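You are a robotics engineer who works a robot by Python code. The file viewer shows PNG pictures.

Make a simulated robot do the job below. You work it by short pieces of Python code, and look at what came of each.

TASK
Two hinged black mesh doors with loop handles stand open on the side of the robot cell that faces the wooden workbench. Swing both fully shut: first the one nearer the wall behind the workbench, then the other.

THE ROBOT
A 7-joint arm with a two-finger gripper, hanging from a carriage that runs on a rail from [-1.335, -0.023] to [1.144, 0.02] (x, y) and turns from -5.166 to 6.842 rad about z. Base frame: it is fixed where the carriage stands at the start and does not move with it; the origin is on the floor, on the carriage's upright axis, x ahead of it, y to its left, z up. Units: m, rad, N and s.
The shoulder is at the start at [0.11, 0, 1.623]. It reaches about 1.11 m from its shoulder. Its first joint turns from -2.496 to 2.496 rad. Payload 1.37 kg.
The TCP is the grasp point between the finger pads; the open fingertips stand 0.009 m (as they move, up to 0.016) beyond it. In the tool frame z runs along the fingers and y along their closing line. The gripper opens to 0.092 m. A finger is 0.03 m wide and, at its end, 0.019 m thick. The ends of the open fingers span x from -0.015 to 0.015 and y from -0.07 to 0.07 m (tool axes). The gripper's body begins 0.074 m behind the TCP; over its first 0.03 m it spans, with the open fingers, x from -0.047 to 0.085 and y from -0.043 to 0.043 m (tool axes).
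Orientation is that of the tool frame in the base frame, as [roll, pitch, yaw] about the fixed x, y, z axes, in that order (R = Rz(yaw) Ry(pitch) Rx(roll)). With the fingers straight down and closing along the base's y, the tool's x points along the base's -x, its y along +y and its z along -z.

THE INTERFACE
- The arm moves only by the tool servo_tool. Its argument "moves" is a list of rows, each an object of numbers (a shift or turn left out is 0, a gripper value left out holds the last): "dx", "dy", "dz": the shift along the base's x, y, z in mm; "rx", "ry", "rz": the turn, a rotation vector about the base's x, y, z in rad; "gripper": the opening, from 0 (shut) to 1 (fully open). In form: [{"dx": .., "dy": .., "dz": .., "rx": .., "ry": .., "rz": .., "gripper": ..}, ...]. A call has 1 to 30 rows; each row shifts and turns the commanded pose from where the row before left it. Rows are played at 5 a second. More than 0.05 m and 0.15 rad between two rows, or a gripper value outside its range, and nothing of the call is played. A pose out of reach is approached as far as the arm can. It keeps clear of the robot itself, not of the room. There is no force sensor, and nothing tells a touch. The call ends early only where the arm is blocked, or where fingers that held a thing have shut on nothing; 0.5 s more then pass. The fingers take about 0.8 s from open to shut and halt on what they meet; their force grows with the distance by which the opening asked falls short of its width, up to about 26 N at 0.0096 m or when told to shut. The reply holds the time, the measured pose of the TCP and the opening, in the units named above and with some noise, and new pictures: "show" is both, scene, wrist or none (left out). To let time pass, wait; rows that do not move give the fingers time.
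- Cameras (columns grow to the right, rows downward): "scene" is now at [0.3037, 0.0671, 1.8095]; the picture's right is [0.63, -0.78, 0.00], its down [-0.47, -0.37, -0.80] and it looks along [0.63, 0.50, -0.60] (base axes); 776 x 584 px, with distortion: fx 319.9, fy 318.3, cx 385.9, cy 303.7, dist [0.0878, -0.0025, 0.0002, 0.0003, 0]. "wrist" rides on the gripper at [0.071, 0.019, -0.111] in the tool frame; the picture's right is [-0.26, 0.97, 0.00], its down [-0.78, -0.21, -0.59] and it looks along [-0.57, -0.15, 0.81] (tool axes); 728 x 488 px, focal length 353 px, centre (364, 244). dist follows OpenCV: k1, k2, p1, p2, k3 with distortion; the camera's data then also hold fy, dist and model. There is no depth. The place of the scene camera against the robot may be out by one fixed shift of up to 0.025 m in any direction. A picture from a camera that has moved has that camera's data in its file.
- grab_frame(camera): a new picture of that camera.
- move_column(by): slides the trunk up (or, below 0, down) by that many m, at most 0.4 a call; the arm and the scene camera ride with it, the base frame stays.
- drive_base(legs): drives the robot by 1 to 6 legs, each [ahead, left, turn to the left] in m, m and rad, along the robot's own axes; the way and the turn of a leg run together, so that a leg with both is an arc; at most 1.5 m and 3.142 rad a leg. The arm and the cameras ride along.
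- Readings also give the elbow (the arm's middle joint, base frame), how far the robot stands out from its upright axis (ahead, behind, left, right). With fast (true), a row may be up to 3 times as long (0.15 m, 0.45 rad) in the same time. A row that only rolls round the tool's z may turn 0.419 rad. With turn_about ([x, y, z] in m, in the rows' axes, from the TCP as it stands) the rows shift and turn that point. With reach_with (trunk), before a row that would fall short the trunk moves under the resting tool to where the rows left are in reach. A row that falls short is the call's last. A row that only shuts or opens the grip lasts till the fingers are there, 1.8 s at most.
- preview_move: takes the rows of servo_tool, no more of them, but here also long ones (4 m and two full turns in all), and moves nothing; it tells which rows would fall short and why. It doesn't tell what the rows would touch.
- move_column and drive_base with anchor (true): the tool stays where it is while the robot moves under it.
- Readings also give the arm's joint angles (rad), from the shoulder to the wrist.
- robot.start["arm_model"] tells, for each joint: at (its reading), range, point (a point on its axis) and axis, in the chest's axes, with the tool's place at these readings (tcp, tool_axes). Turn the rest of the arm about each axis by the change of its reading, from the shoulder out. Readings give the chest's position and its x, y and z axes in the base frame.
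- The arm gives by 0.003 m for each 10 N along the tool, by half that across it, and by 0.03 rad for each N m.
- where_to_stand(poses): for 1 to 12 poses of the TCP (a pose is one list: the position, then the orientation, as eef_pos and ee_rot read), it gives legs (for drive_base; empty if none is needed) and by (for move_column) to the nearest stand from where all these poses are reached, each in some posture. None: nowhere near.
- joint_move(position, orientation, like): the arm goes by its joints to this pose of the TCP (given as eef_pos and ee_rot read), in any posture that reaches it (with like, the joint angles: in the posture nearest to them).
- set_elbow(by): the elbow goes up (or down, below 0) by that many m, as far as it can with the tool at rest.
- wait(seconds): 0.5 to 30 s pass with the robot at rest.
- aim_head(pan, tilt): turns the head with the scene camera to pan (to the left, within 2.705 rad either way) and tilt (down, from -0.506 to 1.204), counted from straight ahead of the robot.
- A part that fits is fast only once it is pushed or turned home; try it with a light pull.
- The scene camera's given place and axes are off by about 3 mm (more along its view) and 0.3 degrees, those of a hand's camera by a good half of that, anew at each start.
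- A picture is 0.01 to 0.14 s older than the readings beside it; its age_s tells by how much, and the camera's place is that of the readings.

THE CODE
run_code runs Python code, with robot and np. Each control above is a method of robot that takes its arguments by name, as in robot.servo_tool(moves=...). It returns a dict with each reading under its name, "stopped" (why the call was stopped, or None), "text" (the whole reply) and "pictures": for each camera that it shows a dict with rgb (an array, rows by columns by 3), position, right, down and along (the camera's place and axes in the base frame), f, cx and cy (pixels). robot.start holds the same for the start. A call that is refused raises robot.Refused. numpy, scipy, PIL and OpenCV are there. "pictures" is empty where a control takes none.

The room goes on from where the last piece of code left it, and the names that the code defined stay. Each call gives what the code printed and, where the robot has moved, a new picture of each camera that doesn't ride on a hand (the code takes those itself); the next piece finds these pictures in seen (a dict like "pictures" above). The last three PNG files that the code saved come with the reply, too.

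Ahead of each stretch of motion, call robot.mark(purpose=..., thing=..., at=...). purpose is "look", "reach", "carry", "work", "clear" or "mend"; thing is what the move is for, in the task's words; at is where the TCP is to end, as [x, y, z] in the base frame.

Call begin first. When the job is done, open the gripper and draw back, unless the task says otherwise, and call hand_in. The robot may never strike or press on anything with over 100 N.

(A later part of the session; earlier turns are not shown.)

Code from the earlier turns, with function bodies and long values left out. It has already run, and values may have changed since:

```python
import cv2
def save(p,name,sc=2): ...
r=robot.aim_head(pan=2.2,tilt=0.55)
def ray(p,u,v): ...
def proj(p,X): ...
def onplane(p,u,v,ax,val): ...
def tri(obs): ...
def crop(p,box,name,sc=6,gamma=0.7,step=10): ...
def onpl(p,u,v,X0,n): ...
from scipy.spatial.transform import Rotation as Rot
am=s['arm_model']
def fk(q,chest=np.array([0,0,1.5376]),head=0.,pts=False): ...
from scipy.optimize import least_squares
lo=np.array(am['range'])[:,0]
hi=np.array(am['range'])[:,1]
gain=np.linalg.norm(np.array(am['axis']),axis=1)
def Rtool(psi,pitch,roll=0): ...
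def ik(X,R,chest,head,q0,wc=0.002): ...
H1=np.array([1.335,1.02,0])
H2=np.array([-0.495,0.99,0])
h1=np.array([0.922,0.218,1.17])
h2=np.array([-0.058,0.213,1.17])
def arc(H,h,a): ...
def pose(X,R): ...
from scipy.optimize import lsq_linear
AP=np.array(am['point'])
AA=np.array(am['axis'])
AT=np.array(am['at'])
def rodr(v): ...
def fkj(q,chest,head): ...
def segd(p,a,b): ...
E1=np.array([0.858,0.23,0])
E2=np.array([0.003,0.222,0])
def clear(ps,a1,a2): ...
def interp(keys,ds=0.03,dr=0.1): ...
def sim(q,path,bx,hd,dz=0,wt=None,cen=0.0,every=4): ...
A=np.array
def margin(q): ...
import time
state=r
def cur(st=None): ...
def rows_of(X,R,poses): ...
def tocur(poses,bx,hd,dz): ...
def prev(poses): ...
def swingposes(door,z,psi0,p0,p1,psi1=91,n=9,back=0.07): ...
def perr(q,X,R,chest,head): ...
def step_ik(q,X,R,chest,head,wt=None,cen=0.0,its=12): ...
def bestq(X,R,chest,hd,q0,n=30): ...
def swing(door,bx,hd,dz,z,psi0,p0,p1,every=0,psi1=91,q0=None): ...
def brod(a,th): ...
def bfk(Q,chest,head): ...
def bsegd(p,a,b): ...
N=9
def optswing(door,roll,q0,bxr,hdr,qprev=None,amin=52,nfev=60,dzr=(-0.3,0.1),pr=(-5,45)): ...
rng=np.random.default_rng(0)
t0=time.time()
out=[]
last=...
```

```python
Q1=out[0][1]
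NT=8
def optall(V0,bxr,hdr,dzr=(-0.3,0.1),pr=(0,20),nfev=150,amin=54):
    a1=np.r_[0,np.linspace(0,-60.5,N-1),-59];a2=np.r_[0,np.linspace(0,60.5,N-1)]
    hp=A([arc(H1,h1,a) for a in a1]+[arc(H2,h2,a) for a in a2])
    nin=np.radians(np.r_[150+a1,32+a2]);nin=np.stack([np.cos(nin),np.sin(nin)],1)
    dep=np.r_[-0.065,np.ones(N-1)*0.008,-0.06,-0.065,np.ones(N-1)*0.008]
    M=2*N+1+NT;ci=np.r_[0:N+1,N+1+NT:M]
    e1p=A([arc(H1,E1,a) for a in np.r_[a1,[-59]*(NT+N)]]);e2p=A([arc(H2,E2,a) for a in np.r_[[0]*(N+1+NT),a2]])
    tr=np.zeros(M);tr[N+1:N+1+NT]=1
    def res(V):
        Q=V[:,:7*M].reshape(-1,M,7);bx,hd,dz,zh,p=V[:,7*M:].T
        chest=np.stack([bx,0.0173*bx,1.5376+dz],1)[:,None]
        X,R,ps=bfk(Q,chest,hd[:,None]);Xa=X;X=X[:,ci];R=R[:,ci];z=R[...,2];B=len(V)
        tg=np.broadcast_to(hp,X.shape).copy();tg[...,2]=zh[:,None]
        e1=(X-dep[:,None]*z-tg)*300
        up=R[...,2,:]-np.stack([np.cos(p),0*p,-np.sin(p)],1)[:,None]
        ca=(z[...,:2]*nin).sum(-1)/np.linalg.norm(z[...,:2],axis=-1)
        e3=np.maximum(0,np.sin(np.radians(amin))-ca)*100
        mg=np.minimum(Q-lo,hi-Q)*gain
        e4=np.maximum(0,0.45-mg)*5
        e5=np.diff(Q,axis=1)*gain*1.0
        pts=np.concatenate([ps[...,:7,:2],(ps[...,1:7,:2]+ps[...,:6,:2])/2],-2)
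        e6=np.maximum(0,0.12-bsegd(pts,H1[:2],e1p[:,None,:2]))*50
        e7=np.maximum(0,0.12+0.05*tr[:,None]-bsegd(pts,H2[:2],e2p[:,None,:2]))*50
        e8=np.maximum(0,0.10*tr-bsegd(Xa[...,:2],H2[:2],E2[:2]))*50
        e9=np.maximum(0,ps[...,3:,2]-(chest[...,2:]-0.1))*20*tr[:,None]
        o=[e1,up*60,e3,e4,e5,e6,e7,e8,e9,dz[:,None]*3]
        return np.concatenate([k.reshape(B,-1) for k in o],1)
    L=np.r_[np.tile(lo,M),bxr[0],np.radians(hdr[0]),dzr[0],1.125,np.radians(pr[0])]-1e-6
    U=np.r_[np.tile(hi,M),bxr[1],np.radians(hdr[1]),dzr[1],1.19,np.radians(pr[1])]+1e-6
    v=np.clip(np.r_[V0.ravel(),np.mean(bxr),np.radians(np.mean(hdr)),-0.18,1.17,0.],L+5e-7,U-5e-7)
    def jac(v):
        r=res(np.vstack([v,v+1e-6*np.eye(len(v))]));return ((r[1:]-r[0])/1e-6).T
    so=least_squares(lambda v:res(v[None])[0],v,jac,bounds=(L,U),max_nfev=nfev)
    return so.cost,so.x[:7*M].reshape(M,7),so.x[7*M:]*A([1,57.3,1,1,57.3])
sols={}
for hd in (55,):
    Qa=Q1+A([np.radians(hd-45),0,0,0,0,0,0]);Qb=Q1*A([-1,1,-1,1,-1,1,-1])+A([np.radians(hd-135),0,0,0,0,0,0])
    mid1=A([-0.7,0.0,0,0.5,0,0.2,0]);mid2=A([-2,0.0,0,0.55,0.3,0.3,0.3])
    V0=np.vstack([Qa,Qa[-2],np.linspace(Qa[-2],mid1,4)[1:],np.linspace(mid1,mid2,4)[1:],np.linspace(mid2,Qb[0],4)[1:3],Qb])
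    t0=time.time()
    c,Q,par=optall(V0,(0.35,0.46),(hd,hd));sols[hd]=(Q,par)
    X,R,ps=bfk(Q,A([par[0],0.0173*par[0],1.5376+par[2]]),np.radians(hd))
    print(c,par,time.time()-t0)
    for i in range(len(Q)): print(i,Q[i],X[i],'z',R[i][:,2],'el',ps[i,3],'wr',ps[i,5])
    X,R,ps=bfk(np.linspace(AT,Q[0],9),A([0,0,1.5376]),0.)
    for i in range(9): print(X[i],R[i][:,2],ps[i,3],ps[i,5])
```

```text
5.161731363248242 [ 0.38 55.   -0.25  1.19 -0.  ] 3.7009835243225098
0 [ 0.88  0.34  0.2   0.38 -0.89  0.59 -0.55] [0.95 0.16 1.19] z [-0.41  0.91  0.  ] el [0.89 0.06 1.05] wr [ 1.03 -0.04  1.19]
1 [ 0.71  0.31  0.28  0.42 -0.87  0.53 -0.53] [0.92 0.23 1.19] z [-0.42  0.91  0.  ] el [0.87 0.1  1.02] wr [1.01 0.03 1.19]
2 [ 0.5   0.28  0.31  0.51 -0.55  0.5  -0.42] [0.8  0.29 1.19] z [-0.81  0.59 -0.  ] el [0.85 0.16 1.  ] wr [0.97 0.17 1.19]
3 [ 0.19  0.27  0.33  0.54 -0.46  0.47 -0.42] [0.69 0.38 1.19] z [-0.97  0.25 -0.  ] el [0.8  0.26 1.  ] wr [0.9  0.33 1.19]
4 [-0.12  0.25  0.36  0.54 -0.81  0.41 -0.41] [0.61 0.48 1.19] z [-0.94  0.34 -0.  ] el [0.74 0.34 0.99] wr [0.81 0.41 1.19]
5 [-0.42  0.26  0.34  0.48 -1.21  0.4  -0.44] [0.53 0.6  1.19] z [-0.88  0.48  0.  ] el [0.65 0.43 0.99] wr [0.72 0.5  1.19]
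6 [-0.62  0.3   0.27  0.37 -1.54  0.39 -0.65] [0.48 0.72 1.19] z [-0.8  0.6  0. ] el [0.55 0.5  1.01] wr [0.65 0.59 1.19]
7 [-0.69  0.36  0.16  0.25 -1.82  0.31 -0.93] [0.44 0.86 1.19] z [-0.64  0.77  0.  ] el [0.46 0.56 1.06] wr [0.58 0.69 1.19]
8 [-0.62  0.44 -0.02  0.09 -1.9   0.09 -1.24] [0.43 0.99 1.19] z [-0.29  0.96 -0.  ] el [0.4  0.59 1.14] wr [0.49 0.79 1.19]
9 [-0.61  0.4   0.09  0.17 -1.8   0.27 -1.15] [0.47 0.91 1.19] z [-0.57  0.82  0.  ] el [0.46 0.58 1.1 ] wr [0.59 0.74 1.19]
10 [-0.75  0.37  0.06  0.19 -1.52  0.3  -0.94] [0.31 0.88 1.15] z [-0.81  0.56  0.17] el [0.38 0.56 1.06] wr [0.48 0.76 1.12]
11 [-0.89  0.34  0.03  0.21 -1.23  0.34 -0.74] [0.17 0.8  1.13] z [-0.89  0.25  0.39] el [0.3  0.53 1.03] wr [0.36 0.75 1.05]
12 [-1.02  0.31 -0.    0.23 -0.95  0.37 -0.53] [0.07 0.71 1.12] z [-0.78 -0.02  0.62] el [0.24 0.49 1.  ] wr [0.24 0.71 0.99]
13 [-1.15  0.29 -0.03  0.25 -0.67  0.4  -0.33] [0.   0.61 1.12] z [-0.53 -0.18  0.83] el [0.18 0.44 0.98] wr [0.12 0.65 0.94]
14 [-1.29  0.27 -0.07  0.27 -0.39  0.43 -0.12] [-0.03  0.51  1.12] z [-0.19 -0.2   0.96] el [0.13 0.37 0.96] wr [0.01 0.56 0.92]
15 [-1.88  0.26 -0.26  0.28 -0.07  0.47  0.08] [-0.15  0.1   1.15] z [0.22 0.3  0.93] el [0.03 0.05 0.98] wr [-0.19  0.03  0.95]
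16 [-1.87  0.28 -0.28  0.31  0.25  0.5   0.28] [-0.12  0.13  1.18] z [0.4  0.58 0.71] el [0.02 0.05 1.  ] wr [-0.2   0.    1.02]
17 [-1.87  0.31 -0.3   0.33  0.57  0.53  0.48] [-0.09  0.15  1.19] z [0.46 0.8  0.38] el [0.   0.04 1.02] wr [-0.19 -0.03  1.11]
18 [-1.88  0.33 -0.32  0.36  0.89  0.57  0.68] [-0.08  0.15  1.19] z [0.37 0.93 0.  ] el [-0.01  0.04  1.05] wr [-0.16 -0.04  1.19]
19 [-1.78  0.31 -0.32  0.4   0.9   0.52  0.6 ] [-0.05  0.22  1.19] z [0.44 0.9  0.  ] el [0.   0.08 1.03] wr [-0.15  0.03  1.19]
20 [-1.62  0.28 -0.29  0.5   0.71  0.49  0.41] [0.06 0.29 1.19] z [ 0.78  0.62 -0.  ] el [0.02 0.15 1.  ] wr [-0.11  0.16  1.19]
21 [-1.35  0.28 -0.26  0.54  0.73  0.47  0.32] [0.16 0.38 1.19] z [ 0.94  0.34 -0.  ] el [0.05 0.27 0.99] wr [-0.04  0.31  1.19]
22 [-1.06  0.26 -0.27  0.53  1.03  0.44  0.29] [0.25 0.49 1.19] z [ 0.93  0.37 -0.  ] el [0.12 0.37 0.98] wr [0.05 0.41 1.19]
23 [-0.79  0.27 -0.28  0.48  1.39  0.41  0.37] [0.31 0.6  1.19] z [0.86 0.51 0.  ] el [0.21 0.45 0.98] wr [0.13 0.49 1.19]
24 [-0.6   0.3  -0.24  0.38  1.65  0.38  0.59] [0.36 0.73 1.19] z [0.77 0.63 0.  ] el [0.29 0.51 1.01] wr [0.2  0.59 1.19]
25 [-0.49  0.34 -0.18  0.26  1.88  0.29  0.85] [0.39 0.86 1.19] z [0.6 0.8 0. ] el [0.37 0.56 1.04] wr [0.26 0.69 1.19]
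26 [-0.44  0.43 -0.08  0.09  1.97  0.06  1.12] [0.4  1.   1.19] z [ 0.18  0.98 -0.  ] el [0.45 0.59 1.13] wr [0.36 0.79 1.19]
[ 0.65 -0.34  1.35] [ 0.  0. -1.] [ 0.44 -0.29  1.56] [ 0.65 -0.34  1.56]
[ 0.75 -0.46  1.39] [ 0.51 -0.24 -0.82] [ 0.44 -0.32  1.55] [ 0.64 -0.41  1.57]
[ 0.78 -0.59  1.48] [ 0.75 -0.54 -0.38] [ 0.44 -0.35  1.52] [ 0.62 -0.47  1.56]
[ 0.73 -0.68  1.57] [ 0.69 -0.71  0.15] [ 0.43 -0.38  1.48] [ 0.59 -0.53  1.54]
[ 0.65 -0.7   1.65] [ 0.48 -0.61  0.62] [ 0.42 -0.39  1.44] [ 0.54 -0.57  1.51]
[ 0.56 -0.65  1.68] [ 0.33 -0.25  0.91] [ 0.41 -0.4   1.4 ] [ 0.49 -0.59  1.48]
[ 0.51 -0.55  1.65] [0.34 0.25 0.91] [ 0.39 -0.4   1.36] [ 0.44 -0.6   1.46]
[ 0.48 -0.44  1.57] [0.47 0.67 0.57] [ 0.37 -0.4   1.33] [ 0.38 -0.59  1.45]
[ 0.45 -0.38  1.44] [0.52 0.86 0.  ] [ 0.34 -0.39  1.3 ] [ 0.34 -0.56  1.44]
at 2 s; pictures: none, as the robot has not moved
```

```python
def optall(V0,bxr,hdr,dzr=(-0.3,0.1),pr=(0,20),nfev=200,amin=56,wrel=2.0):
    a1=np.r_[0,np.linspace(0,-59.5,N-1),-59];a2=np.r_[0,np.linspace(0,59.5,N-1)]
    hp=A([arc(H1,h1,a) for a in a1]+[arc(H2,h2,a) for a in a2])
    nin=np.radians(np.r_[150+a1,32+a2]);nin=np.stack([np.cos(nin),np.sin(nin)],1)
    dep=np.r_[-0.065,np.ones(N-1)*0.008,-0.06,-0.065,np.ones(N-1)*0.008]
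    M=2*N+1+NT;ci=np.r_[0:N+1,N+1+NT:M]
    e1p=A([arc(H1,E1,a) for a in np.r_[a1,[-59]*(NT+N)]]);e2p=A([arc(H2,E2,a) for a in np.r_[[0]*(N+1+NT),a2]])
    def res(V):
        Q=V[:,:7*M].reshape(-1,M,7);bx,hd,dz,zh,p=V[:,7*M:].T
        chest=np.stack([bx,0.0173*bx,1.5376+dz],1)[:,None]
        X,R,ps=bfk(Q,chest,hd[:,None]);X=X[:,ci];R=R[:,ci];z=R[...,2];B=len(V)
        tg=np.broadcast_to(hp,X.shape).copy();tg[...,2]=zh[:,None]
        e1=(X-dep[:,None]*z-tg)*300
        up=R[...,2,:]-np.stack([np.cos(p),0*p,-np.sin(p)],1)[:,None]
        rel=np.arctan2(nin[:,0]*z[...,1]-nin[:,1]*z[...,0],(z[...,:2]*nin).sum(-1))
        e3=np.maximum(0,np.abs(rel)-np.radians(90-amin))*60
        mg=np.minimum(Q-lo,hi-Q)*gain
        e4=np.maximum(0,0.45-mg)*5
        e5=np.diff(Q,axis=1)*gain*1.0
        pts=np.concatenate([ps[...,:7,:2],(ps[...,1:7,:2]+ps[...,:6,:2])/2],-2)
        e6=np.maximum(0,0.13-bsegd(pts,H1[:2],e1p[:,None,:2]))*50
        e7=np.maximum(0,0.13-bsegd(pts,H2[:2],e2p[:,None,:2]))*50
        Qa=Q[:,N:N+1+NT];Qb=Q[:,N+1:N+2+NT]
        Qt=np.stack([Qa+(Qb-Qa)*f for f in (0,.25,.5,.75)],2).reshape(B,-1,7)
        Xt,Rt,pt=bfk(Qt,chest,hd[:,None])
        e8=np.maximum(0,A([.18]*5+[.09])-bsegd(pt[...,2:,:2],H2[:2],E2[:2]))*30
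        e9=np.maximum(0,pt[...,3:,2]-(chest[...,2:]-0.1))*10
        o=[e1,up*60,e3,e4,e5,e6,e7,e8,e9,dz[:,None]*3,np.diff(rel[:,:N+1],axis=1)*wrel,np.diff(rel[:,N+1:],axis=1)*wrel,rel*0.8]
        return np.concatenate([k.reshape(B,-1) for k in o],1)
    L=np.r_[np.tile(lo,M),bxr[0],np.radians(hdr[0]),dzr[0],1.125,np.radians(pr[0])]-1e-6
    U=np.r_[np.tile(hi,M),bxr[1],np.radians(hdr[1]),dzr[1],1.19,np.radians(pr[1])]+1e-6
    v=np.clip(np.r_[V0.ravel(),np.mean(bxr),np.radians(np.mean(hdr)),-0.18,1.17,0.],L+5e-7,U-5e-7)
    def jac(v):
        r=res(np.vstack([v,v+1e-6*np.eye(len(v))]));return ((r[1:]-r[0])/1e-6).T
    so=least_squares(lambda v:res(v[None])[0],v,jac,bounds=(L,U),max_nfev=nfev)
    return so.cost,so.x[:7*M].reshape(M,7),so.x[7*M:]*A([1,57.3,1,1,57.3])
for hd in (50,):
    Qa=Q1+A([np.radians(hd-45),0,0,0,0,0,0]);Qb=Q1*A([-1,1,-1,1,-1,1,-1])+A([np.radians(hd-135),0,0,0,0,0,0])
    mid1=A([-0.7,-0.1,0,0.5,0,0.4,0]);mid2=A([-2.2,-0.1,0,0.5,0.3,0.5,0.3])
    V0=np.vstack([Qa,Qa[-2],np.linspace(Qa[-2],mid1,4)[1:],np.linspace(mid1,mid2,4)[1:],np.linspace(mid2,Qb[0],4)[1:3],Qb])
    t0=time.time()
    c,Q,par=optall(V0,(0.35,0.45),(hd,hd));sols[hd]=(Q,par)
    X,R,ps=bfk(Q,A([par[0],0.0173*par[0],1.5376+par[2]]),np.radians(hd))
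    print(c,par,time.time()-t0)
    for i in range(len(Q)): print(i,Q[i],X[i],'z',R[i][:,2],round(np.degrees(np.arctan2(R[i][1,2],R[i][0,2]))),'el',ps[i,3],'wr',ps[i,5])
```

```text
8.454082217317413 [ 0.38 50.   -0.25  1.19 -0.  ] 3.9485344886779785
0 [ 0.78  0.35  0.19  0.38 -0.89  0.6  -0.55] [0.95 0.16 1.19] z [-0.44  0.9   0.  ] 116 el [0.9  0.07 1.05] wr [ 1.04 -0.03  1.19]
1 [ 0.59  0.32  0.28  0.41 -0.83  0.55 -0.55] [0.92 0.22 1.19] z [-0.48  0.88  0.  ] 118 el [0.87 0.1  1.03] wr [1.02 0.04 1.19]
2 [ 0.41  0.26  0.35  0.52 -0.61  0.47 -0.46] [0.8  0.29 1.19] z [-0.72  0.69 -0.  ] 136 el [0.84 0.13 1.  ] wr [0.96 0.15 1.19]
3 [ 0.11  0.24  0.41  0.56 -0.57  0.41 -0.48] [0.7  0.38 1.19] z [-0.88  0.48 -0.  ] 151 el [0.8  0.2  0.99] wr [0.89 0.28 1.19]
4 [-0.21  0.22  0.41  0.56 -0.88  0.37 -0.42] [0.61 0.48 1.19] z [-0.88  0.48 -0.  ] 152 el [0.74 0.3  0.99] wr [0.8  0.38 1.19]
5 [-0.53  0.22  0.4   0.5  -1.34  0.34 -0.37] [0.54 0.59 1.19] z [-0.77  0.64  0.  ] 141 el [0.66 0.39 0.98] wr [0.7  0.46 1.19]
6 [-0.78  0.26  0.34  0.4  -1.71  0.31 -0.48] [0.48 0.71 1.19] z [-0.63  0.78  0.  ] 129 el [0.55 0.46 0.99] wr [0.62 0.55 1.19]
7 [-0.89  0.32  0.24  0.27 -1.98  0.24 -0.71] [0.45 0.84 1.19] z [-0.45  0.89  0.  ] 117 el [0.45 0.53 1.03] wr [0.54 0.65 1.19]
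8 [-0.78  0.42  0.03  0.11 -2.04  0.08 -1.08] [0.43 0.98 1.19] z [-0.23  0.97 -0.  ] 103 el [0.39 0.58 1.12] wr [0.48 0.77 1.19]
9 [-0.94  0.36  0.22  0.19 -1.98  0.17 -0.89] [0.45 0.9  1.19] z [-0.32  0.95  0.  ] 109 el [0.42 0.55 1.07] wr [0.52 0.7  1.19]
10 [-1.09  0.28  0.17  0.2  -1.65  0.24 -0.71] [0.27 0.84 1.01] z [-0.73  0.68 -0.12] 137 el [0.34 0.49 0.98] wr [0.42 0.7  1.04]
11 [-1.23  0.2   0.13  0.21 -1.32  0.3  -0.53] [0.13 0.7  0.87] z [-0.95  0.3  -0.04] 162 el [0.3  0.41 0.91] wr [0.33 0.63 0.88]
12 [-1.38  0.12  0.08  0.21 -0.99  0.36 -0.36] [0.06 0.51 0.78] z [-0.98  0.03  0.19] 178 el [0.28 0.31 0.85] wr [0.27 0.51 0.74]
13 [-1.53  0.04  0.03  0.22 -0.66  0.43 -0.18] [0.07 0.34 0.74] z [-0.89 -0.01  0.45] -179 el [0.3  0.21 0.82] wr [0.27 0.34 0.65]
14 [-1.71 -0.02 -0.04  0.23 -0.34  0.49 -0.01] [0.1  0.2  0.74] z [-0.74  0.14  0.66] 170 el [0.32 0.11 0.81] wr [0.26 0.17 0.6 ]
15 [-1.91  0.02 -0.15  0.25 -0.03  0.51  0.17] [0.04 0.11 0.82] z [-0.41  0.38  0.83] 137 el [0.25 0.04 0.83] wr [0.12 0.03 0.64]
16 [-1.97  0.12 -0.21  0.28  0.29  0.52  0.34] [-0.05  0.12  0.94] z [0.03 0.63 0.78] 87 el [0.14 0.03 0.87] wr [-0.05 -0.02  0.78]
17 [-1.99  0.23 -0.26  0.31  0.6   0.53  0.52] [-0.09  0.14  1.08] z [0.32 0.82 0.47] 69 el [0.05 0.03 0.95] wr [-0.16 -0.04  0.98]
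18 [-1.97  0.34 -0.29  0.35  0.91  0.58  0.69] [-0.08  0.15  1.19] z [0.41 0.91 0.  ] 66 el [-0.01  0.04  1.06] wr [-0.17 -0.04  1.19]
19 [-1.84  0.32 -0.32  0.39  0.88  0.54  0.63] [-0.05  0.22  1.19] z [0.48 0.88 0.  ] 61 el [-0.    0.08  1.04] wr [-0.16  0.03  1.19]
20 [-1.71  0.27 -0.32  0.51  0.81  0.46  0.43] [0.06 0.29 1.19] z [ 0.68  0.73 -0.  ] 47 el [0.03 0.13 1.  ] wr [-0.09  0.14  1.19]
21 [-1.45  0.24 -0.33  0.56  0.9   0.41  0.33] [0.16 0.38 1.19] z [ 0.8   0.59 -0.  ] 36 el [0.06 0.22 0.98] wr [-0.01  0.25  1.19]
22 [-1.14  0.23 -0.35  0.56  1.2   0.37  0.26] [0.24 0.48 1.19] z [ 0.8  0.6 -0. ] 37 el [0.11 0.32 0.97] wr [0.07 0.35 1.19]
23 [-0.84  0.23 -0.35  0.51  1.61  0.34  0.23] [0.31 0.6  1.19] z [0.68 0.73 0.  ] 47 el [0.19 0.4  0.97] wr [0.16 0.44 1.19]
24 [-0.62  0.25 -0.31  0.42  1.94  0.3   0.34] [0.36 0.72 1.19] z [0.54 0.84 0.  ] 58 el [0.29 0.47 0.98] wr [0.24 0.54 1.19]
25 [-0.5   0.3  -0.24  0.29  2.16  0.22  0.54] [0.39 0.85 1.19] z [0.36 0.93 0.  ] 69 el [0.38 0.53 1.01] wr [0.31 0.65 1.19]
26 [-0.51  0.4  -0.1   0.11  2.2   0.05  0.86] [0.4  0.98 1.19] z [ 0.12  0.99 -0.  ] 83 el [0.45 0.58 1.1 ] wr [0.37 0.77 1.19]
at 2 s; pictures: none, as the robot has not moved
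```

```python
BX,HD,DZ=0.39,50,-0.24
chest=A([BX,0.0173*BX,1.5376+DZ])
Xp=A([0.975,0.10,1.19]);Rp=Rtool(110,0,180)
qp,e,ps=step_ik(Q[0]+A([.1,0,0,0,0,0,0]),Xp,Rp,chest,np.radians(HD),its=40);print(qp,e,ps)
def optpath(qa,qb,chest,hd,n=14,wx=8,extra=None,V0=None):
    def res(V):
        B=len(V);Qq=np.concatenate([np.tile(qa,(B,1,1)),V.reshape(B,n,7),np.tile(qb,(B,1,1))],1)
        X,R,ps=bfk(Qq,chest,hd)
        mg=np.minimum(Qq-lo,hi-Qq)*gain
        o=[np.diff(Qq,axis=1)*gain,np.diff(X,axis=1)*wx,np.diff(R,axis=1)*0.8,np.maximum(0,0.3-mg)*2]
        if extra: o+=extra(Qq,X,R,ps)
        return np.concatenate([k.reshape(B,-1) for k in o],1)
    def jac(v):
        r=res(np.vstack([v,v+1e-6*np.eye(len(v))]));return ((r[1:]-r[0])/1e-6).T
    v=np.clip(np.linspace(qa,qb,n+2)[1:-1] if V0 is None else V0,lo+1e-4,hi-1e-4).ravel()
    so=least_squares(lambda v:res(v[None])[0],v,jac,bounds=(np.tile(lo,n),np.tile(hi,n)),max_nfev=200)
    return np.vstack([qa,so.x.reshape(n,7),qb])
Qi=optpath(AT,qp,A([0,0,1.5376]),0.)
X,R,ps=bfk(Qi,A([0,0,1.5376]),0.)
for i in range(len(Qi)): print(Qi[i],X[i],R[i][:,2],ps[i,3],ps[i,5])
via=list(zip(X[1:],R[1:]))
print(prev(via))
def sw(door,z,rel,amax=59.5,n=9):
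    H,h,sg,n0=(H1,h1,-1,150) if door==1 else (H2,h2,1,32)
    o=[]
    for t in np.linspace(0,1,n):
        R=Rtool(n0+sg*amax*t+np.interp(t,np.linspace(0,1,len(rel)),rel),0,180)
        o.append((arc(H,A([h[0],h[1],z]),sg*amax*t)+0.008*R[:,2],R))
    return o
for rel in ([-32,-5,12,15,15,12,10],[-32,-10,0,0,0,0,0]):
    print(prev(via+tocur(sw(1,1.19,rel),BX,HD,DZ)))
```

```text
[ 0.91  0.35  0.17  0.36 -0.91  0.61 -0.6 ] 1.2699302020338465e-05 [[ 0.46  0.09  1.38]
 [ 0.56  0.09  1.22]
 [ 0.68  0.12  1.15]
 [ 0.91  0.02  1.06]
 [ 0.95  0.01  1.11]
 [ 1.05 -0.1   1.19]
 [ 1.03 -0.04  1.19]
 [ 0.97  0.1   1.19]]
[ 1.38  0.61 -0.52  0.09  0.26 -0.69 -0.23] [ 0.65 -0.34  1.35] [ 0.  0. -1.] [ 0.44 -0.29  1.56] [ 0.65 -0.34  1.56]
[ 1.31  0.57 -0.5   0.1   0.01 -0.62 -0.32] [ 0.71 -0.39  1.33] [ 0.17 -0.17 -0.97] [ 0.46 -0.29  1.54] [ 0.67 -0.36  1.53]
[ 1.23  0.53 -0.49  0.13 -0.27 -0.59 -0.39] [ 0.74 -0.43  1.32] [ 0.25 -0.36 -0.9 ] [ 0.48 -0.27  1.5 ] [ 0.69 -0.36  1.52]
[ 1.15  0.48 -0.49  0.18 -0.58 -0.56 -0.48] [ 0.76 -0.46  1.33] [ 0.32 -0.53 -0.79] [ 0.5  -0.25  1.46] [ 0.7  -0.35  1.49]
[ 1.07  0.42 -0.48  0.22 -0.87 -0.5  -0.57] [ 0.78 -0.49  1.33] [ 0.39 -0.69 -0.61] [ 0.52 -0.21  1.41] [ 0.7  -0.34  1.46]
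[ 0.97  0.36 -0.45  0.27 -1.09 -0.4  -0.65] [ 0.78 -0.5   1.33] [ 0.45 -0.82 -0.36] [ 0.53 -0.18  1.35] [ 0.68 -0.33  1.41]
[ 0.89  0.31 -0.4   0.31 -1.21 -0.28 -0.7 ] [ 0.77 -0.51  1.34] [ 0.5  -0.87 -0.06] [ 0.52 -0.15  1.3 ] [ 0.66 -0.32  1.35]
[ 0.84  0.27 -0.33  0.33 -1.25 -0.16 -0.7 ] [ 0.75 -0.5   1.35] [ 0.54 -0.81  0.23] [ 0.51 -0.15  1.25] [ 0.63 -0.33  1.3 ]
[ 0.82  0.25 -0.26  0.35 -1.25 -0.05 -0.69] [ 0.72 -0.49  1.36] [ 0.59 -0.66  0.46] [ 0.49 -0.16  1.22] [ 0.59 -0.35  1.26]
[ 0.84  0.23 -0.19  0.36 -1.22  0.06 -0.67] [ 0.68 -0.48  1.37] [ 0.65 -0.44  0.62] [ 0.46 -0.19  1.19] [ 0.54 -0.39  1.24]
[ 0.86  0.23 -0.12  0.36 -1.18  0.16 -0.65] [ 0.65 -0.47  1.38] [ 0.7  -0.18  0.7 ] [ 0.43 -0.22  1.18] [ 0.5  -0.43  1.23]
[ 0.89  0.24 -0.05  0.36 -1.14  0.26 -0.64] [ 0.61 -0.45  1.39] [0.72 0.09 0.69] [ 0.4  -0.26  1.18] [ 0.45 -0.47  1.25]
[ 0.91  0.26  0.01  0.36 -1.09  0.36 -0.63] [ 0.57 -0.44  1.4 ] [0.72 0.35 0.6 ] [ 0.38 -0.3   1.2 ] [ 0.42 -0.51  1.27]
[ 0.92  0.28  0.07  0.36 -1.03  0.44 -0.63] [ 0.53 -0.42  1.41] [0.68 0.58 0.45] [ 0.36 -0.34  1.22] [ 0.38 -0.54  1.32]
[ 0.92  0.31  0.12  0.36 -0.98  0.53 -0.62] [ 0.49 -0.4   1.42] [0.61 0.75 0.25] [ 0.35 -0.37  1.26] [ 0.36 -0.56  1.37]
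[ 0.91  0.35  0.17  0.36 -0.91  0.61 -0.6 ] [ 0.45 -0.39  1.43] [ 0.5   0.87 -0.  ] [ 0.34 -0.39  1.3 ] [ 0.34 -0.57  1.43]
would fall short: row 11, 12, 13, 14, 15 (row 11: joint 5 at its end (1 is at the shoulder); short by 0.019 m and 0.122 rad; no clear posture reaches the last pose from here; it does with the tool turned by [0.157, -0.087, -0.192] rad about the base axes; with reach_with the robot looks for a place from which the rows are in reach)
would fall short: row 11, 12, 13, 14, 15, 16, 17, 18, 19, 20, 21, 22, 23, 24 (row 11: joint 5 at its end (1 is at the shoulder); short by 0.019 m and 0.122 rad; another posture of the arm reaches the last pose; with reach_with the robot looks for a place from which the rows are in reach)
would fall short: row 11, 12, 13, 14, 15, 16, 17, 18, 19, 20, 21, 22, 23 (row 11: joint 5 at its end (1 is at the shoulder); short by 0.019 m and 0.122 rad; another posture of the arm reaches the last pose; with reach_with the robot looks for a place from which the rows are in reach)
at 2 s; pictures: scene
```

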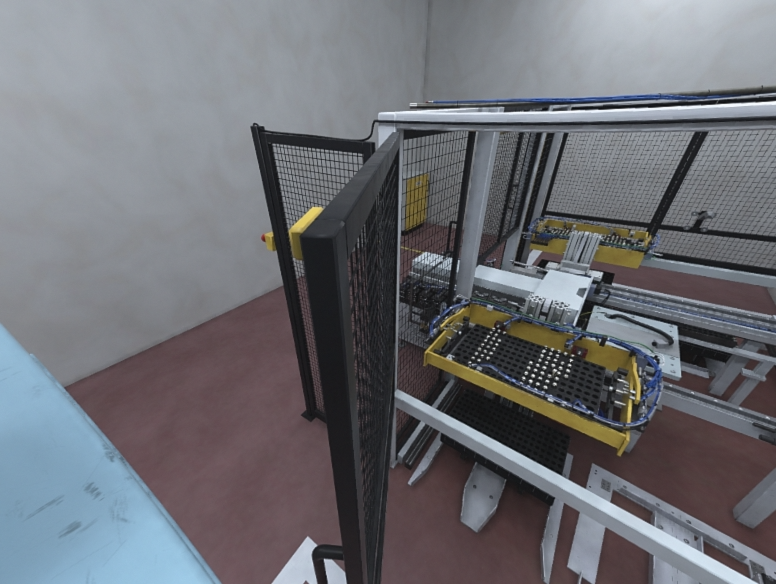

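```python
print(robot.where_to_stand(poses=[pose(*via[-1])])['text'])
print(robot.where_to_stand(poses=[pose(*p) for p in tocur(sw(1,1.19,[-32,-5,12,15,15,12,10]),BX,HD,DZ)])['text'])
for wt in (np.ones(7),gain):
    print('wt',wt)
    sim(np.clip(AT,lo,hi),interp([(*v,0,0) for v in zip(X,R)]),0,0,0,wt,0.0,every=4)
def dev(qa,qb,chest=A([0,0,1.5376]),hd=0.):
    Xs,_,_=bfk(np.linspace(qa,qb,21),chest,hd)
    return segd(Xs,Xs[0],Xs[-1]).max(),min(Xs[0,2],Xs[-1,2])-Xs[:,2].min()
for k in range(7,16): print(k,dev(AT,Qi[k]),prev([via[k-1]]))
```

```text
legs: [[-0.0171, -0.0003, 0.0], [0.0, 0.0, -0.262]]
by: 0.0
solution.py:74: UserWarning: Gimbal lock detected. Setting third angle to zero since it is not possible to uniquely determine all angles.
legs: []
by: -0.1
wt [1. 1. 1. 1. 1. 1. 1.]
   [ 0.67 -0.36  1.34] [ 1.35  0.61 -0.5   0.08  0.2  -0.65 -0.27] e0.000 c0.25 [ 0.44 -0.29  1.57]
   [ 0.73 -0.42  1.33] [ 1.2   0.59 -0.44  0.06 -0.06 -0.54 -0.35] e0.000 c0.25 [ 0.48 -0.27  1.56]
   [ 0.76 -0.46  1.33] [ 1.08  0.58 -0.41  0.03 -0.35 -0.44 -0.29] e0.000 c0.25 [ 0.5  -0.25  1.54]
   [ 0.78 -0.49  1.33] [ 1.1   0.55 -0.49 -0.01 -0.86 -0.34  0.1 ] e0.000 c0.25 [ 0.51 -0.22  1.51]
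   [ 0.77 -0.5   1.34] [ 1.26  0.4  -0.63  0.02 -1.71 -0.35  0.34] e0.000 c0.25 [ 0.48 -0.21  1.41]
   [ 0.76 -0.5   1.34] [ 1.11  0.27 -0.53  0.14 -2.24 -0.24  0.28] e0.000 c0.25 [ 0.49 -0.16  1.31]
   [ 0.73 -0.5   1.35] [ 0.53  0.26 -0.    0.2  -2.34 -0.17  0.92] e0.000 c0.25 [ 0.48 -0.17  1.2 ]
   [ 0.69 -0.49  1.37] [ 0.33  0.22  0.29  0.11 -2.86 -0.32  1.8 ] e0.000 c0.25 [ 0.4  -0.22  1.2 ]
   [ 0.65 -0.47  1.38] [ 0.15  0.17  0.48  0.05 -2.86 -0.49  2.04] e0.027 c0.25 [ 0.35 -0.23  1.23]
   [ 0.6  -0.45  1.39] [ 0.15  0.12  0.58  0.05 -2.86 -0.58  2.07] e0.051 c0.25 [ 0.3  -0.24  1.25]
   [ 0.54 -0.43  1.41] [ 0.18  0.09  0.63  0.04 -2.86 -0.68  2.03] e0.077 c0.25 [ 0.26 -0.25  1.27]
   [ 0.49 -0.4   1.42] [ 0.38  0.06  0.63  0.14 -2.86 -0.68  1.91] e0.140 c0.25 [ 0.19 -0.27  1.26]
   [ 0.45 -0.39  1.43] [ 0.53  0.07  0.63  0.2  -2.86 -0.68  1.9 ] e0.205 c0.25 [ 0.16 -0.28  1.26]
 max err 0.205 min clear 0.25 [ 0.53  0.07  0.63  0.2  -2.86 -0.68  1.9 ]
wt [1. 3. 2. 4. 1. 3. 1.]
   [ 0.67 -0.36  1.34] [ 1.36  0.6  -0.51  0.09  0.18 -0.66 -0.26] e0.000 c0.25 [ 0.44 -0.29  1.56]
   [ 0.73 -0.42  1.33] [ 1.25  0.57 -0.48  0.1  -0.13 -0.58 -0.35] e0.000 c0.25 [ 0.47 -0.28  1.53]
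   [ 0.76 -0.46  1.33] [ 1.17  0.54 -0.47  0.1  -0.44 -0.5  -0.34] e0.000 c0.25 [ 0.49 -0.26  1.51]
   [ 0.78 -0.49  1.33] [ 1.2   0.48 -0.55  0.08 -0.93 -0.41 -0.14] e0.000 c0.25 [ 0.49 -0.23  1.47]
   [ 0.77 -0.5   1.34] [ 1.23  0.36 -0.62  0.08 -1.68 -0.34  0.11] e0.000 c0.25 [ 0.49 -0.2   1.39]
   [ 0.76 -0.5   1.34] [ 1.12  0.27 -0.54  0.14 -2.25 -0.25  0.3 ] e0.000 c0.25 [ 0.49 -0.16  1.31]
   [ 0.73 -0.5   1.35] [ 0.78  0.25 -0.19  0.2  -2.63 -0.18  0.94] e0.000 c0.25 [ 0.48 -0.18  1.2 ]
   [ 0.69 -0.49  1.37] [ 0.33  0.22  0.29  0.11 -2.86 -0.32  1.8 ] e0.000 c0.25 [ 0.4  -0.22  1.2 ]
   [ 0.65 -0.47  1.38] [ 0.05  0.19  0.51 -0.02 -2.86 -0.53  2.09] e0.026 c0.25 [ 0.38 -0.21  1.25]
   [ 0.6  -0.45  1.39] [ 0.06  0.13  0.59 -0.02 -2.86 -0.63  2.12] e0.050 c0.25 [ 0.32 -0.23  1.26]
   [ 0.54 -0.43  1.41] [ 0.18  0.09  0.63  0.04 -2.86 -0.68  2.03] e0.077 c0.25 [ 0.26 -0.25  1.27]
   [ 0.49 -0.4   1.42] [ 0.38  0.06  0.63  0.14 -2.86 -0.68  1.91] e0.140 c0.25 [ 0.19 -0.27  1.26]
   [ 0.45 -0.39  1.43] [ 0.53  0.07  0.63  0.2  -2.86 -0.68  1.9 ] e0.205 c0.25 [ 0.16 -0.28  1.26]
 max err 0.205 min clear 0.25 [ 0.53  0.07  0.63  0.2  -2.86 -0.68  1.9 ]
7 (np.float64(0.0819230859201719), np.float64(0.006776614857996632)) would fall short: row 1 (row 1: joint 3, 6 at its end (1 is at the shoulder); short by 0.158 m and 1.571 rad; another posture of the arm reaches the last pose; with reach_with the robot looks for a place from which the rows are in reach)
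8 (np.float64(0.11528180690234578), np.float64(0.004750382578685208)) would fall short: row 1 (row 1: joint 3, 6 at its end (1 is at the shoulder); short by 0.146 m and 1.885 rad; another posture of the arm reaches the last pose; with reach_with the robot looks for a place from which the rows are in reach)
9 (np.float64(0.15753443935211633), np.float64(0.0028333523578925046)) would fall short: row 1 (row 1: joint 3, 6 at its end (1 is at the shoulder); short by 0.131 m and 2.182 rad; another posture of the arm reaches the last pose; with reach_with the robot looks for a place from which the rows are in reach)
10 (np.float64(0.20476384330168873), np.float64(0.0013934840567988438)) would fall short: row 1 (row 1: joint 3, 6 at its end (1 is at the shoulder); short by 0.12 m and 2.461 rad; another posture of the arm reaches the last pose; with reach_with the robot looks for a place from which the rows are in reach)
11 (np.float64(0.2537537665021722), np.float64(0.0)) would fall short: row 1 (row 1: joint 3, 6 at its end (1 is at the shoulder); short by 0.117 m and 2.705 rad; another posture of the arm reaches the last pose; with reach_with the robot looks for a place from which the rows are in reach)
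12 (np.float64(0.30231840727976994), np.float64(0.0)) would fall short: row 1 (row 1: joint 3, 6 at its end (1 is at the shoulder); short by 0.129 m and 2.967 rad; another posture of the arm reaches the last pose; with reach_with the robot looks for a place from which the rows are in reach)
13 (np.float64(0.34814119168837504), np.float64(0.0)) would fall short: row 1 (row 1: joint 2, 6 at its end (1 is at the shoulder); short by 0.145 m and 2.635 rad; another posture of the arm reaches the last pose; with reach_with the robot looks for a place from which the rows are in reach)
14 (np.float64(0.3907271083389417), np.float64(0.0)) would fall short: row 1 (row 1: joint 2, 6 at its end (1 is at the shoulder); short by 0.173 m and 2.426 rad; another posture of the arm reaches the last pose; with reach_with the robot looks for a place from which the rows are in reach)
15 (np.float64(0.42482595989038896), np.float64(0.0)) would fall short: row 1 (row 1: joint 2, 6 at its end (1 is at the shoulder); short by 0.204 m and 2.182 rad; no clear posture reaches the last pose from here; it does with the tool turned by [0.157, -0.087, -0.192] rad about the base axes; with reach_with the robot looks for a place from which the rows are in reach)
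at 2 s; pictures: scene
```

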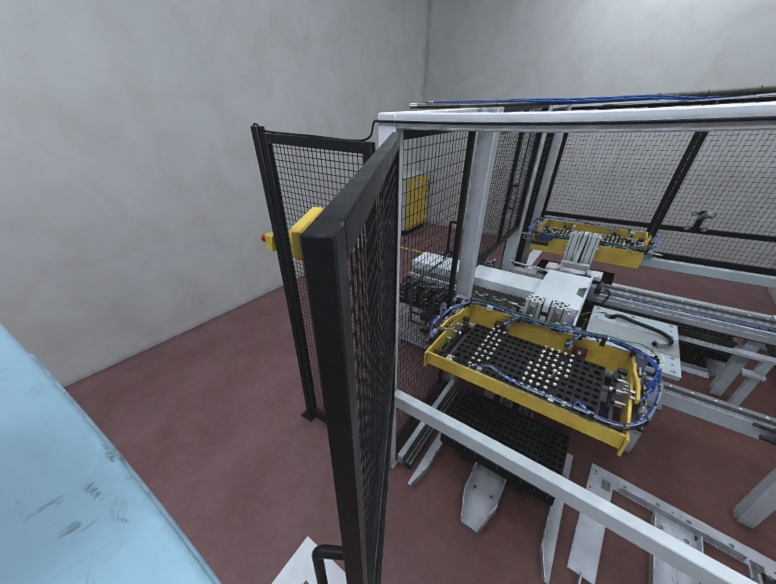

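```python
import warnings;warnings.filterwarnings('ignore')
def wts(p):
    r=robot.where_to_stand(poses=[pose(*p)]);return r['legs'],r['by']
t0=time.time()
for j6 in (0.5,0.55,0.58,0.61,0.64,0.67):
    qq=qp.copy();qq[5]=j6
    p=fkj(qq,[0,0,1.5376],0.)[:2]
    print(j6,wts(p),prev([p]).split(';')[2:3])
for door,rel in ((1,[-32,-5,12,15,15,12,10]),(2,[32,5,-12,-15,-15,-12,-10])):
    for p in tocur(sw(door,1.19,rel),BX,HD,DZ): print(door,wts(p),prev([p]).split(';')[2:3])
print(time.time()-t0)
```

```text
0.5 ([], 0.0) [' another posture of the arm reaches the last pose']
0.55 ([], 0.0) [' another posture of the arm reaches the last pose']
0.58 ([], -0.1) [' the last pose is in reach with the trunk moved by -0.1 m']
0.61 ([[-0.0895, -0.0016, 0.0]], 0.0) [' no clear posture reaches the last pose from here']
0.64 ([[-0.0684, -0.0012, 0.0], [0.0, 0.0, -0.262]], 0.0) [' no clear posture reaches the last pose from here']
0.67 ([[-0.0684, -0.0012, 0.0], [0.0, 0.0, -0.262]], 0.1) [' no clear posture reaches the last pose from here']
1 ([], -0.1) [' the last pose is in reach with the trunk moved by -0.1 m']
1 ([], 0.0) [' another posture of the arm reaches the last pose']
1 ([], 0.0) [' another posture of the arm reaches the last pose']
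1 ([], 0.0) [' another posture of the arm reaches the last pose']
1 ([], 0.0) [' another posture of the arm reaches the last pose']
1 ([], 0.0) [' another posture of the arm reaches the last pose']
1 ([], 0.0) [' another posture of the arm reaches the last pose']
1 ([], 0.0) [' another posture of the arm reaches the last pose']
1 ([], 0.0) []
2 ([[-0.0171, -0.0003, 0.0]], 0.0) [' no clear posture reaches the last pose from here']
2 ([[-0.0684, -0.0012, 0.0]], 0.0) [' the last pose is in reach with the trunk moved by -0.2 m']
2 ([], 0.0) [' another posture of the arm reaches the last pose']
2 ([], 0.0) [' another posture of the arm reaches the last pose']
2 ([], 0.0) [' another posture of the arm reaches the last pose']
2 ([], 0.0) [' another posture of the arm reaches the last pose']
2 ([], 0.0) [' another posture of the arm reaches the last pose']
2 ([], 0.0) [' another posture of the arm reaches the last pose']
2 ([], 0.0) [' another posture of the arm reaches the last pose']
15.986387491226196
at 2 s; pictures: scene
```

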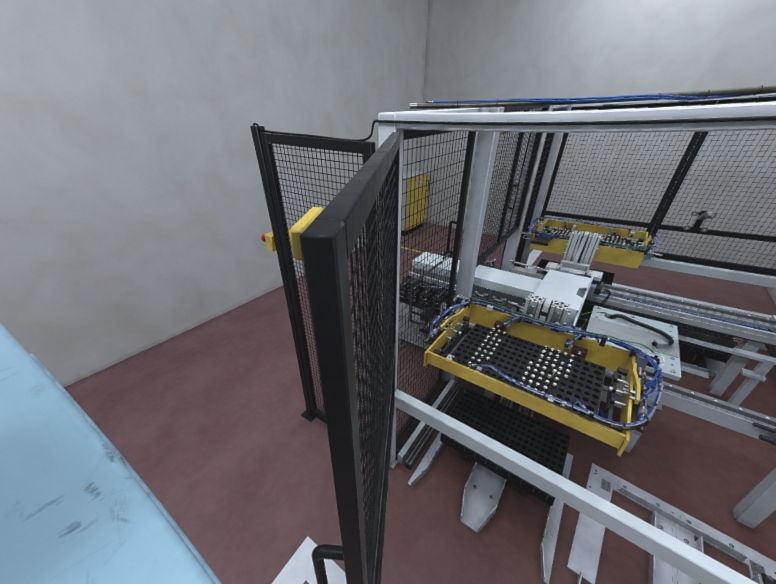

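```python
hi_true=hi.copy();hi=hi.copy();hi[5]=0.42
def search(door,bxr,hdr,qprev,amin,tl=20):
    t0=time.time();out=[];sg=1 if door==1 else -1
    while time.time()-t0<tl:
        q0=A([sg*rng.uniform(0,1.5),rng.uniform(0.1,0.55),rng.uniform(-.5,.5),rng.uniform(-.2,.5),rng.uniform(-2.5,2.5),rng.uniform(-.6,.1),rng.uniform(-2.5,2.5)])
        roll=rng.choice([1,-1])
        out.append((*optswing(door,roll,q0,bxr,hdr,qprev,amin=amin,nfev=50,pr=(-20,45)),roll))
    out.sort(key=lambda o:o[0]);keep=[]
    for o in out:
        if o[0]<15 and all(np.abs(o[1][:,:6]-k[1][:,:6]).max()>0.5 for k in keep): keep.append(o)
    for o in keep[:4]: print(round(o[0],1),o[2],o[3]);print(o[1])
    return keep
k1=search(1,(0.15,0.46),(25,60),AT,40)
```

```text
1.4 [ 0.33 60.   -0.01  1.2  20.3 ] -1
[[ 1.85  0.5  -0.28 -0.15  1.01 -0.55  0.83]
 [ 1.76  0.48 -0.29 -0.15  1.01 -0.51  0.8 ]
 [ 1.67  0.49 -0.38 -0.19  0.9  -0.54  0.66]
 [ 1.41  0.5  -0.42 -0.2   0.83 -0.55  0.6 ]
 [ 1.11  0.49 -0.41 -0.19  0.88 -0.54  0.64]
 [ 0.85  0.48 -0.38 -0.19  1.05 -0.48  0.72]
 [ 0.59  0.47 -0.31 -0.19  1.3  -0.4   0.75]
 [ 0.29  0.46 -0.21 -0.18  1.71 -0.31  0.67]
 [-0.24  0.4  -0.02 -0.09  2.42 -0.15  0.54]]
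1.7 [  0.46  54.46  -0.3    1.21 -13.  ] 1
[[ 1.46  0.29  0.07  0.44  2.4  -0.55 -0.4 ]
 [ 1.33  0.31  0.03  0.45  2.34 -0.53 -0.31]
 [ 1.12  0.3  -0.05  0.49  2.43 -0.53 -0.14]
 [ 0.75  0.3  -0.08  0.5   2.41 -0.53 -0.09]
 [ 0.4   0.3  -0.07  0.49  2.25 -0.53 -0.17]
 [ 0.13  0.31 -0.05  0.46  1.99 -0.51 -0.3 ]
 [-0.08  0.33 -0.02  0.42  1.69 -0.47 -0.46]
 [-0.27  0.36 -0.01  0.36  1.34 -0.38 -0.6 ]
 [-0.48  0.43 -0.    0.25  0.86 -0.21 -0.63]]
1.9 [ 0.32 60.   -0.03  1.18 20.63] -1
[[ 1.85  0.5  -0.28 -0.14  1.01 -0.55  0.86]
 [ 1.75  0.48 -0.29 -0.15  1.02 -0.52  0.81]
 [ 1.67  0.49 -0.38 -0.19  0.91 -0.53  0.67]
 [ 1.42  0.5  -0.42 -0.2   0.85 -0.55  0.61]
 [ 1.12  0.5  -0.42 -0.19  0.88 -0.54  0.65]
 [ 0.9   0.47 -0.41 -0.14  0.98 -0.51  0.85]
 [ 0.7   0.42 -0.38 -0.05  1.01 -0.47  1.19]
 [ 0.43  0.38 -0.31  0.06  0.99 -0.39  1.59]
 [-0.2   0.4  -0.05  0.11  0.61 -0.19  2.45]]
3.6 [ 0.46 43.68 -0.13  1.18  5.18] 1
[[ 1.02  0.19  0.36  0.42  2.48 -0.64 -0.92]
 [ 0.89  0.18  0.38  0.45  2.44 -0.57 -0.87]
 [ 0.8   0.17  0.32  0.54  2.48 -0.53 -0.66]
 [ 0.42  0.17  0.29  0.54  2.46 -0.54 -0.61]
 [ 0.07  0.19  0.22  0.53  2.23 -0.53 -0.53]
 [-0.16  0.2   0.11  0.52  1.82 -0.53 -0.46]
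 [-0.34  0.22  0.02  0.5   1.34 -0.51 -0.48]
 [-0.54  0.27 -0.03  0.43  0.88 -0.42 -0.51]
 [-0.73  0.38 -0.05  0.23  0.33 -0.21 -0.34]]
at 2 s; pictures: none, as the robot has not moved
```

```python
c,Qc,par=optswing(1,-1,k1[0][1],(0.25,0.46),(60,70),AT,amin=55,pr=(10,25),dzr=(0,0))
print(c,par)
def show(Qs,bx,hd,dz=0):
    X,R,ps=bfk(Qs,A([bx,0.0173*bx,1.5376+dz]),np.radians(hd))
    for i in range(len(Qs)): print(i,Qs[i],X[i],'psi',round(np.degrees(np.arctan2(R[i][1,2],R[i][0,2]))),'pit',round(-np.degrees(np.arcsin(R[i][2,2]))),'el',ps[i,3],'wr',ps[i,5])
show(Qc,*par[:3])
def sw(door,z,rel,pit,amax=59.5,n=9):
    H,h,sg,n0=(H1,h1,-1,150) if door==1 else (H2,h2,1,32)
    o=[]
    for t in np.linspace(0,1,n):
        R=Rtool(n0+sg*amax*t+np.interp(t,np.linspace(0,1,len(rel)),rel),pit,180)
        o.append((arc(H,A([h[0],h[1],z]),sg*amax*t)+0.008*R[:,2],R,*((-amax*t,0) if door==1 else (-59,amax*t))))
    return o
for BX,HD,pit,rel in [(0.33,65,20,[-30,-10,0,0,0,0,0]),(0.33,65,25,[-30,-5,10,10,10,10,5]),(0.30,70,25,[-30,-5,10,10,10,10,5]),(0.28,70,25,[-30,-10,0,0,0,0,0])]:
    print('====',BX,HD,pit,rel)
    chest=A([BX,0.0173*BX,1.5376]);sp=sw(1,1.19,rel,pit)
    Rp=Rtool(112,pit,180);Xp=sp[0][0]-0.13*sp[0][1][:,2]
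    qp,e,ps=step_ik(Qc[0]+A([np.radians(HD-par[1])+.1,0,0,0,0,0,0]),Xp,Rp,chest,np.radians(HD),its=40);print(qp,e)
    Xs,Rs,_=bfk(np.linspace(AT,qp,7),A([0,0,1.5376]),0.);via=list(zip(Xs[1:],Rs[1:]))
    q=sim(np.clip(AT,lo,hi),interp([(*v,0,0) for v in zip(Xs,Rs)]),0,0,0,gain,0.0,every=0)
    sim(q,interp([(Xp,Rp,0,0)]+sp),BX,HD,0,gain,0.0,every=10)
    print(prev(via+tocur(sp,BX,HD,0)))
```

```text
3.715889180565806 [ 0.37 69.99 -0.    1.17 24.56]
0 [ 1.84  0.48 -0.18 -0.09  0.8  -0.62  0.81] [0.95 0.16 1.2 ] psi 115 pit 25 el [ 0.88 -0.06  1.45] wr [ 1.03 -0.01  1.29]
1 [ 1.81  0.47 -0.23 -0.13  0.82 -0.55  0.75] [0.92 0.22 1.17] psi 115 pit 25 el [ 0.88 -0.03  1.43] wr [1.   0.05 1.26]
2 [ 1.74  0.48 -0.34 -0.18  0.73 -0.53  0.59] [0.8  0.29 1.17] psi 138 pit 25 el [0.89 0.07 1.45] wr [0.94 0.16 1.26]
3 [ 1.52  0.48 -0.41 -0.19  0.69 -0.53  0.57] [0.7  0.38 1.17] psi 162 pit 25 el [0.87 0.21 1.45] wr [0.88 0.32 1.26]
4 [ 1.38  0.46 -0.47 -0.22  0.89 -0.45  0.61] [0.61 0.48 1.17] psi 159 pit 24 el [0.83 0.3  1.44] wr [0.79 0.41 1.26]
5 [ 1.21  0.44 -0.49 -0.22  1.13 -0.36  0.66] [0.53 0.6  1.17] psi 151 pit 25 el [0.78 0.37 1.42] wr [0.7  0.5  1.26]
6 [ 0.9   0.43 -0.41 -0.19  1.36 -0.31  0.7 ] [0.48 0.72 1.17] psi 142 pit 25 el [0.72 0.46 1.41] wr [0.63 0.6  1.26]
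7 [ 0.52  0.42 -0.28 -0.18  1.75 -0.25  0.61] [0.44 0.86 1.17] psi 126 pit 25 el [0.64 0.54 1.39] wr [0.56 0.7  1.26]
8 [-0.13  0.38 -0.01 -0.08  2.47 -0.13  0.52] [0.43 0.99 1.17] psi 93 pit 25 el [0.47 0.59 1.33] wr [0.44 0.8  1.26]
==== 0.33 65 20 [-30, -10, 0, 0, 0, 0, 0]
[ 1.81  0.46 -0.18 -0.02  0.95 -0.68  1.03] 0.029132439239004104
 max err 0.000 min clear 0.25 [ 1.74  0.47 -0.13 -0.04  0.94 -0.68  0.97]
   [0.97 0.14 1.22] [ 1.62  0.48 -0.07 -0.06  0.9  -0.68  0.88] e0.022 c0.26 [ 0.85 -0.07  1.44]
   [0.77 0.32 1.19] [ 1.81  0.46 -0.44 -0.18  0.88 -0.51  0.69] e0.000 c0.20 [0.84 0.04 1.44]
   [0.57 0.54 1.19] [ 1.74  0.28 -0.63 -0.27  1.28 -0.19  0.37] e0.000 c0.20 [0.78 0.18 1.35]
   [0.46 0.8  1.19] [ 1.09  0.11 -0.59 -0.06  1.46 -0.03  0.35] e0.000 c0.20 [0.58 0.4  1.25]
   [0.43 0.98 1.19] [ 0.01  0.34 -0.13  0.    2.28 -0.07  0.64] e0.000 c0.20 [0.48 0.56 1.28]
 max err 0.022 min clear 0.19 [ 0.01  0.34 -0.13  0.    2.28 -0.07  0.64]
would fall short: row 9, 10, 11, 12, 13, 14, 15 (row 9: joint 2, 3 at its end (1 is at the shoulder); short by 0.07 m and 0.035 rad; another posture of the arm reaches the last pose; with reach_with the robot looks for a place from which the rows are in reach)
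==== 0.33 65 25 [-30, -5, 10, 10, 10, 10, 5]
[ 1.82  0.47 -0.2  -0.01  0.9  -0.68  1.08] 0.017484364820379836
 max err 0.000 min clear 0.25 [ 1.74  0.48 -0.14 -0.03  0.89 -0.68  1.  ]
   [0.97 0.14 1.23] [ 1.67  0.48 -0.12 -0.03  0.85 -0.68  0.97] e0.004 c0.27 [ 0.85 -0.06  1.44]
   [0.77 0.32 1.19] [ 1.73  0.49 -0.42 -0.18  0.83 -0.51  0.68] e0.000 c0.19 [0.85 0.07 1.46]
   [0.57 0.53 1.19] [ 1.56  0.41 -0.63 -0.27  1.34 -0.28  0.48] e0.000 c0.19 [0.78 0.24 1.42]
   [0.46 0.8  1.19] [ 0.98  0.26 -0.57 -0.13  1.77 -0.08  0.38] e0.000 c0.19 [0.63 0.43 1.32]
   [0.43 0.98 1.19] [ 0.07  0.38 -0.17 -0.07  2.38 -0.1   0.48] e0.000 c0.19 [0.49 0.57 1.33]
 max err 0.004 min clear 0.18 [ 0.07  0.38 -0.17 -0.07  2.38 -0.1   0.48]
would fall short: row 9, 10, 11, 12, 13, 14, 15 (row 9: joint 2, 4 at its end (1 is at the shoulder); short by 0.112 m and 0.105 rad; another posture of the arm reaches the last pose; with reach_with the robot looks for a place from which the rows are in reach)
==== 0.3 70 25 [-30, -5, 10, 10, 10, 10, 5]
[ 1.83  0.47 -0.15  0.01  0.94 -0.68  1.1 ] 0.04120080017840826
 max err 0.000 min clear 0.25 [ 1.75  0.48 -0.09 -0.01  0.92 -0.68  1.03]
   [0.97 0.14 1.23] [ 1.65  0.48 -0.04 -0.03  0.9  -0.68  0.96] e0.036 c0.24 [ 0.82 -0.05  1.45]
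   [0.77 0.32 1.19] [ 1.83  0.46 -0.41 -0.12  0.78 -0.56  0.84] e0.000 c0.19 [0.81 0.06 1.44]
   [0.57 0.53 1.19] [ 1.7   0.41 -0.63 -0.2   1.08 -0.31  0.81] e0.000 c0.19 [0.75 0.22 1.42]
   [0.46 0.8  1.19] [ 1.03  0.34 -0.53 -0.11  1.46 -0.13  0.87] e0.000 c0.19 [0.63 0.44 1.35]
   [0.43 0.98 1.19] [ 0.01  0.41 -0.   -0.1   2.11 -0.16  0.78] e0.000 c0.19 [0.48 0.58 1.37]
 max err 0.036 min clear 0.18 [ 0.01  0.41 -0.   -0.1   2.11 -0.16  0.78]
would fall short: row 7, 10, 11, 12, 13, 14, 15 (row 7: joint 6 at its end (1 is at the shoulder); short by 0.037 m and 0.07 rad; another posture of the arm reaches the last pose; with reach_with the robot looks for a place from which the rows are in reach)
==== 0.28 70 25 [-30, -10, 0, 0, 0, 0, 0]
[ 1.79  0.47 -0.12  0.02  0.95 -0.68  1.12] 0.05236632724477898
 max err 0.000 min clear 0.25 [ 1.71  0.48 -0.07 -0.    0.94 -0.68  1.05]
   [0.97 0.14 1.23] [ 1.67  0.47 -0.06 -0.01  0.94 -0.68  1.03] e0.048 c0.24 [ 0.8  -0.05  1.44]
   [0.77 0.32 1.19] [ 1.82  0.46 -0.38 -0.12  0.82 -0.55  0.85] e0.000 c0.19 [0.79 0.05 1.44]
   [0.57 0.53 1.19] [ 1.75  0.39 -0.63 -0.24  1.3  -0.26  0.58] e0.000 c0.19 [0.73 0.2  1.41]
   [0.46 0.8  1.19] [ 1.18  0.19 -0.58 -0.1   1.77 -0.03  0.26] e0.000 c0.19 [0.57 0.4  1.28]
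   [0.43 0.98 1.19] [ 0.21  0.37 -0.17 -0.07  2.5  -0.09  0.37] e0.000 c0.19 [0.46 0.57 1.32]
 max err 0.048 min clear 0.17 [ 0.21  0.37 -0.17 -0.07  2.5  -0.09  0.37]
would fall short: row 7, 9, 10, 11, 12, 13, 14, 15 (row 7: joint 6 at its end (1 is at the shoulder); short by 0.099 m and 0.209 rad; another posture of the arm reaches the last pose; with reach_with the robot looks for a place from which the rows are in reach)
at 2 s; pictures: scene
```

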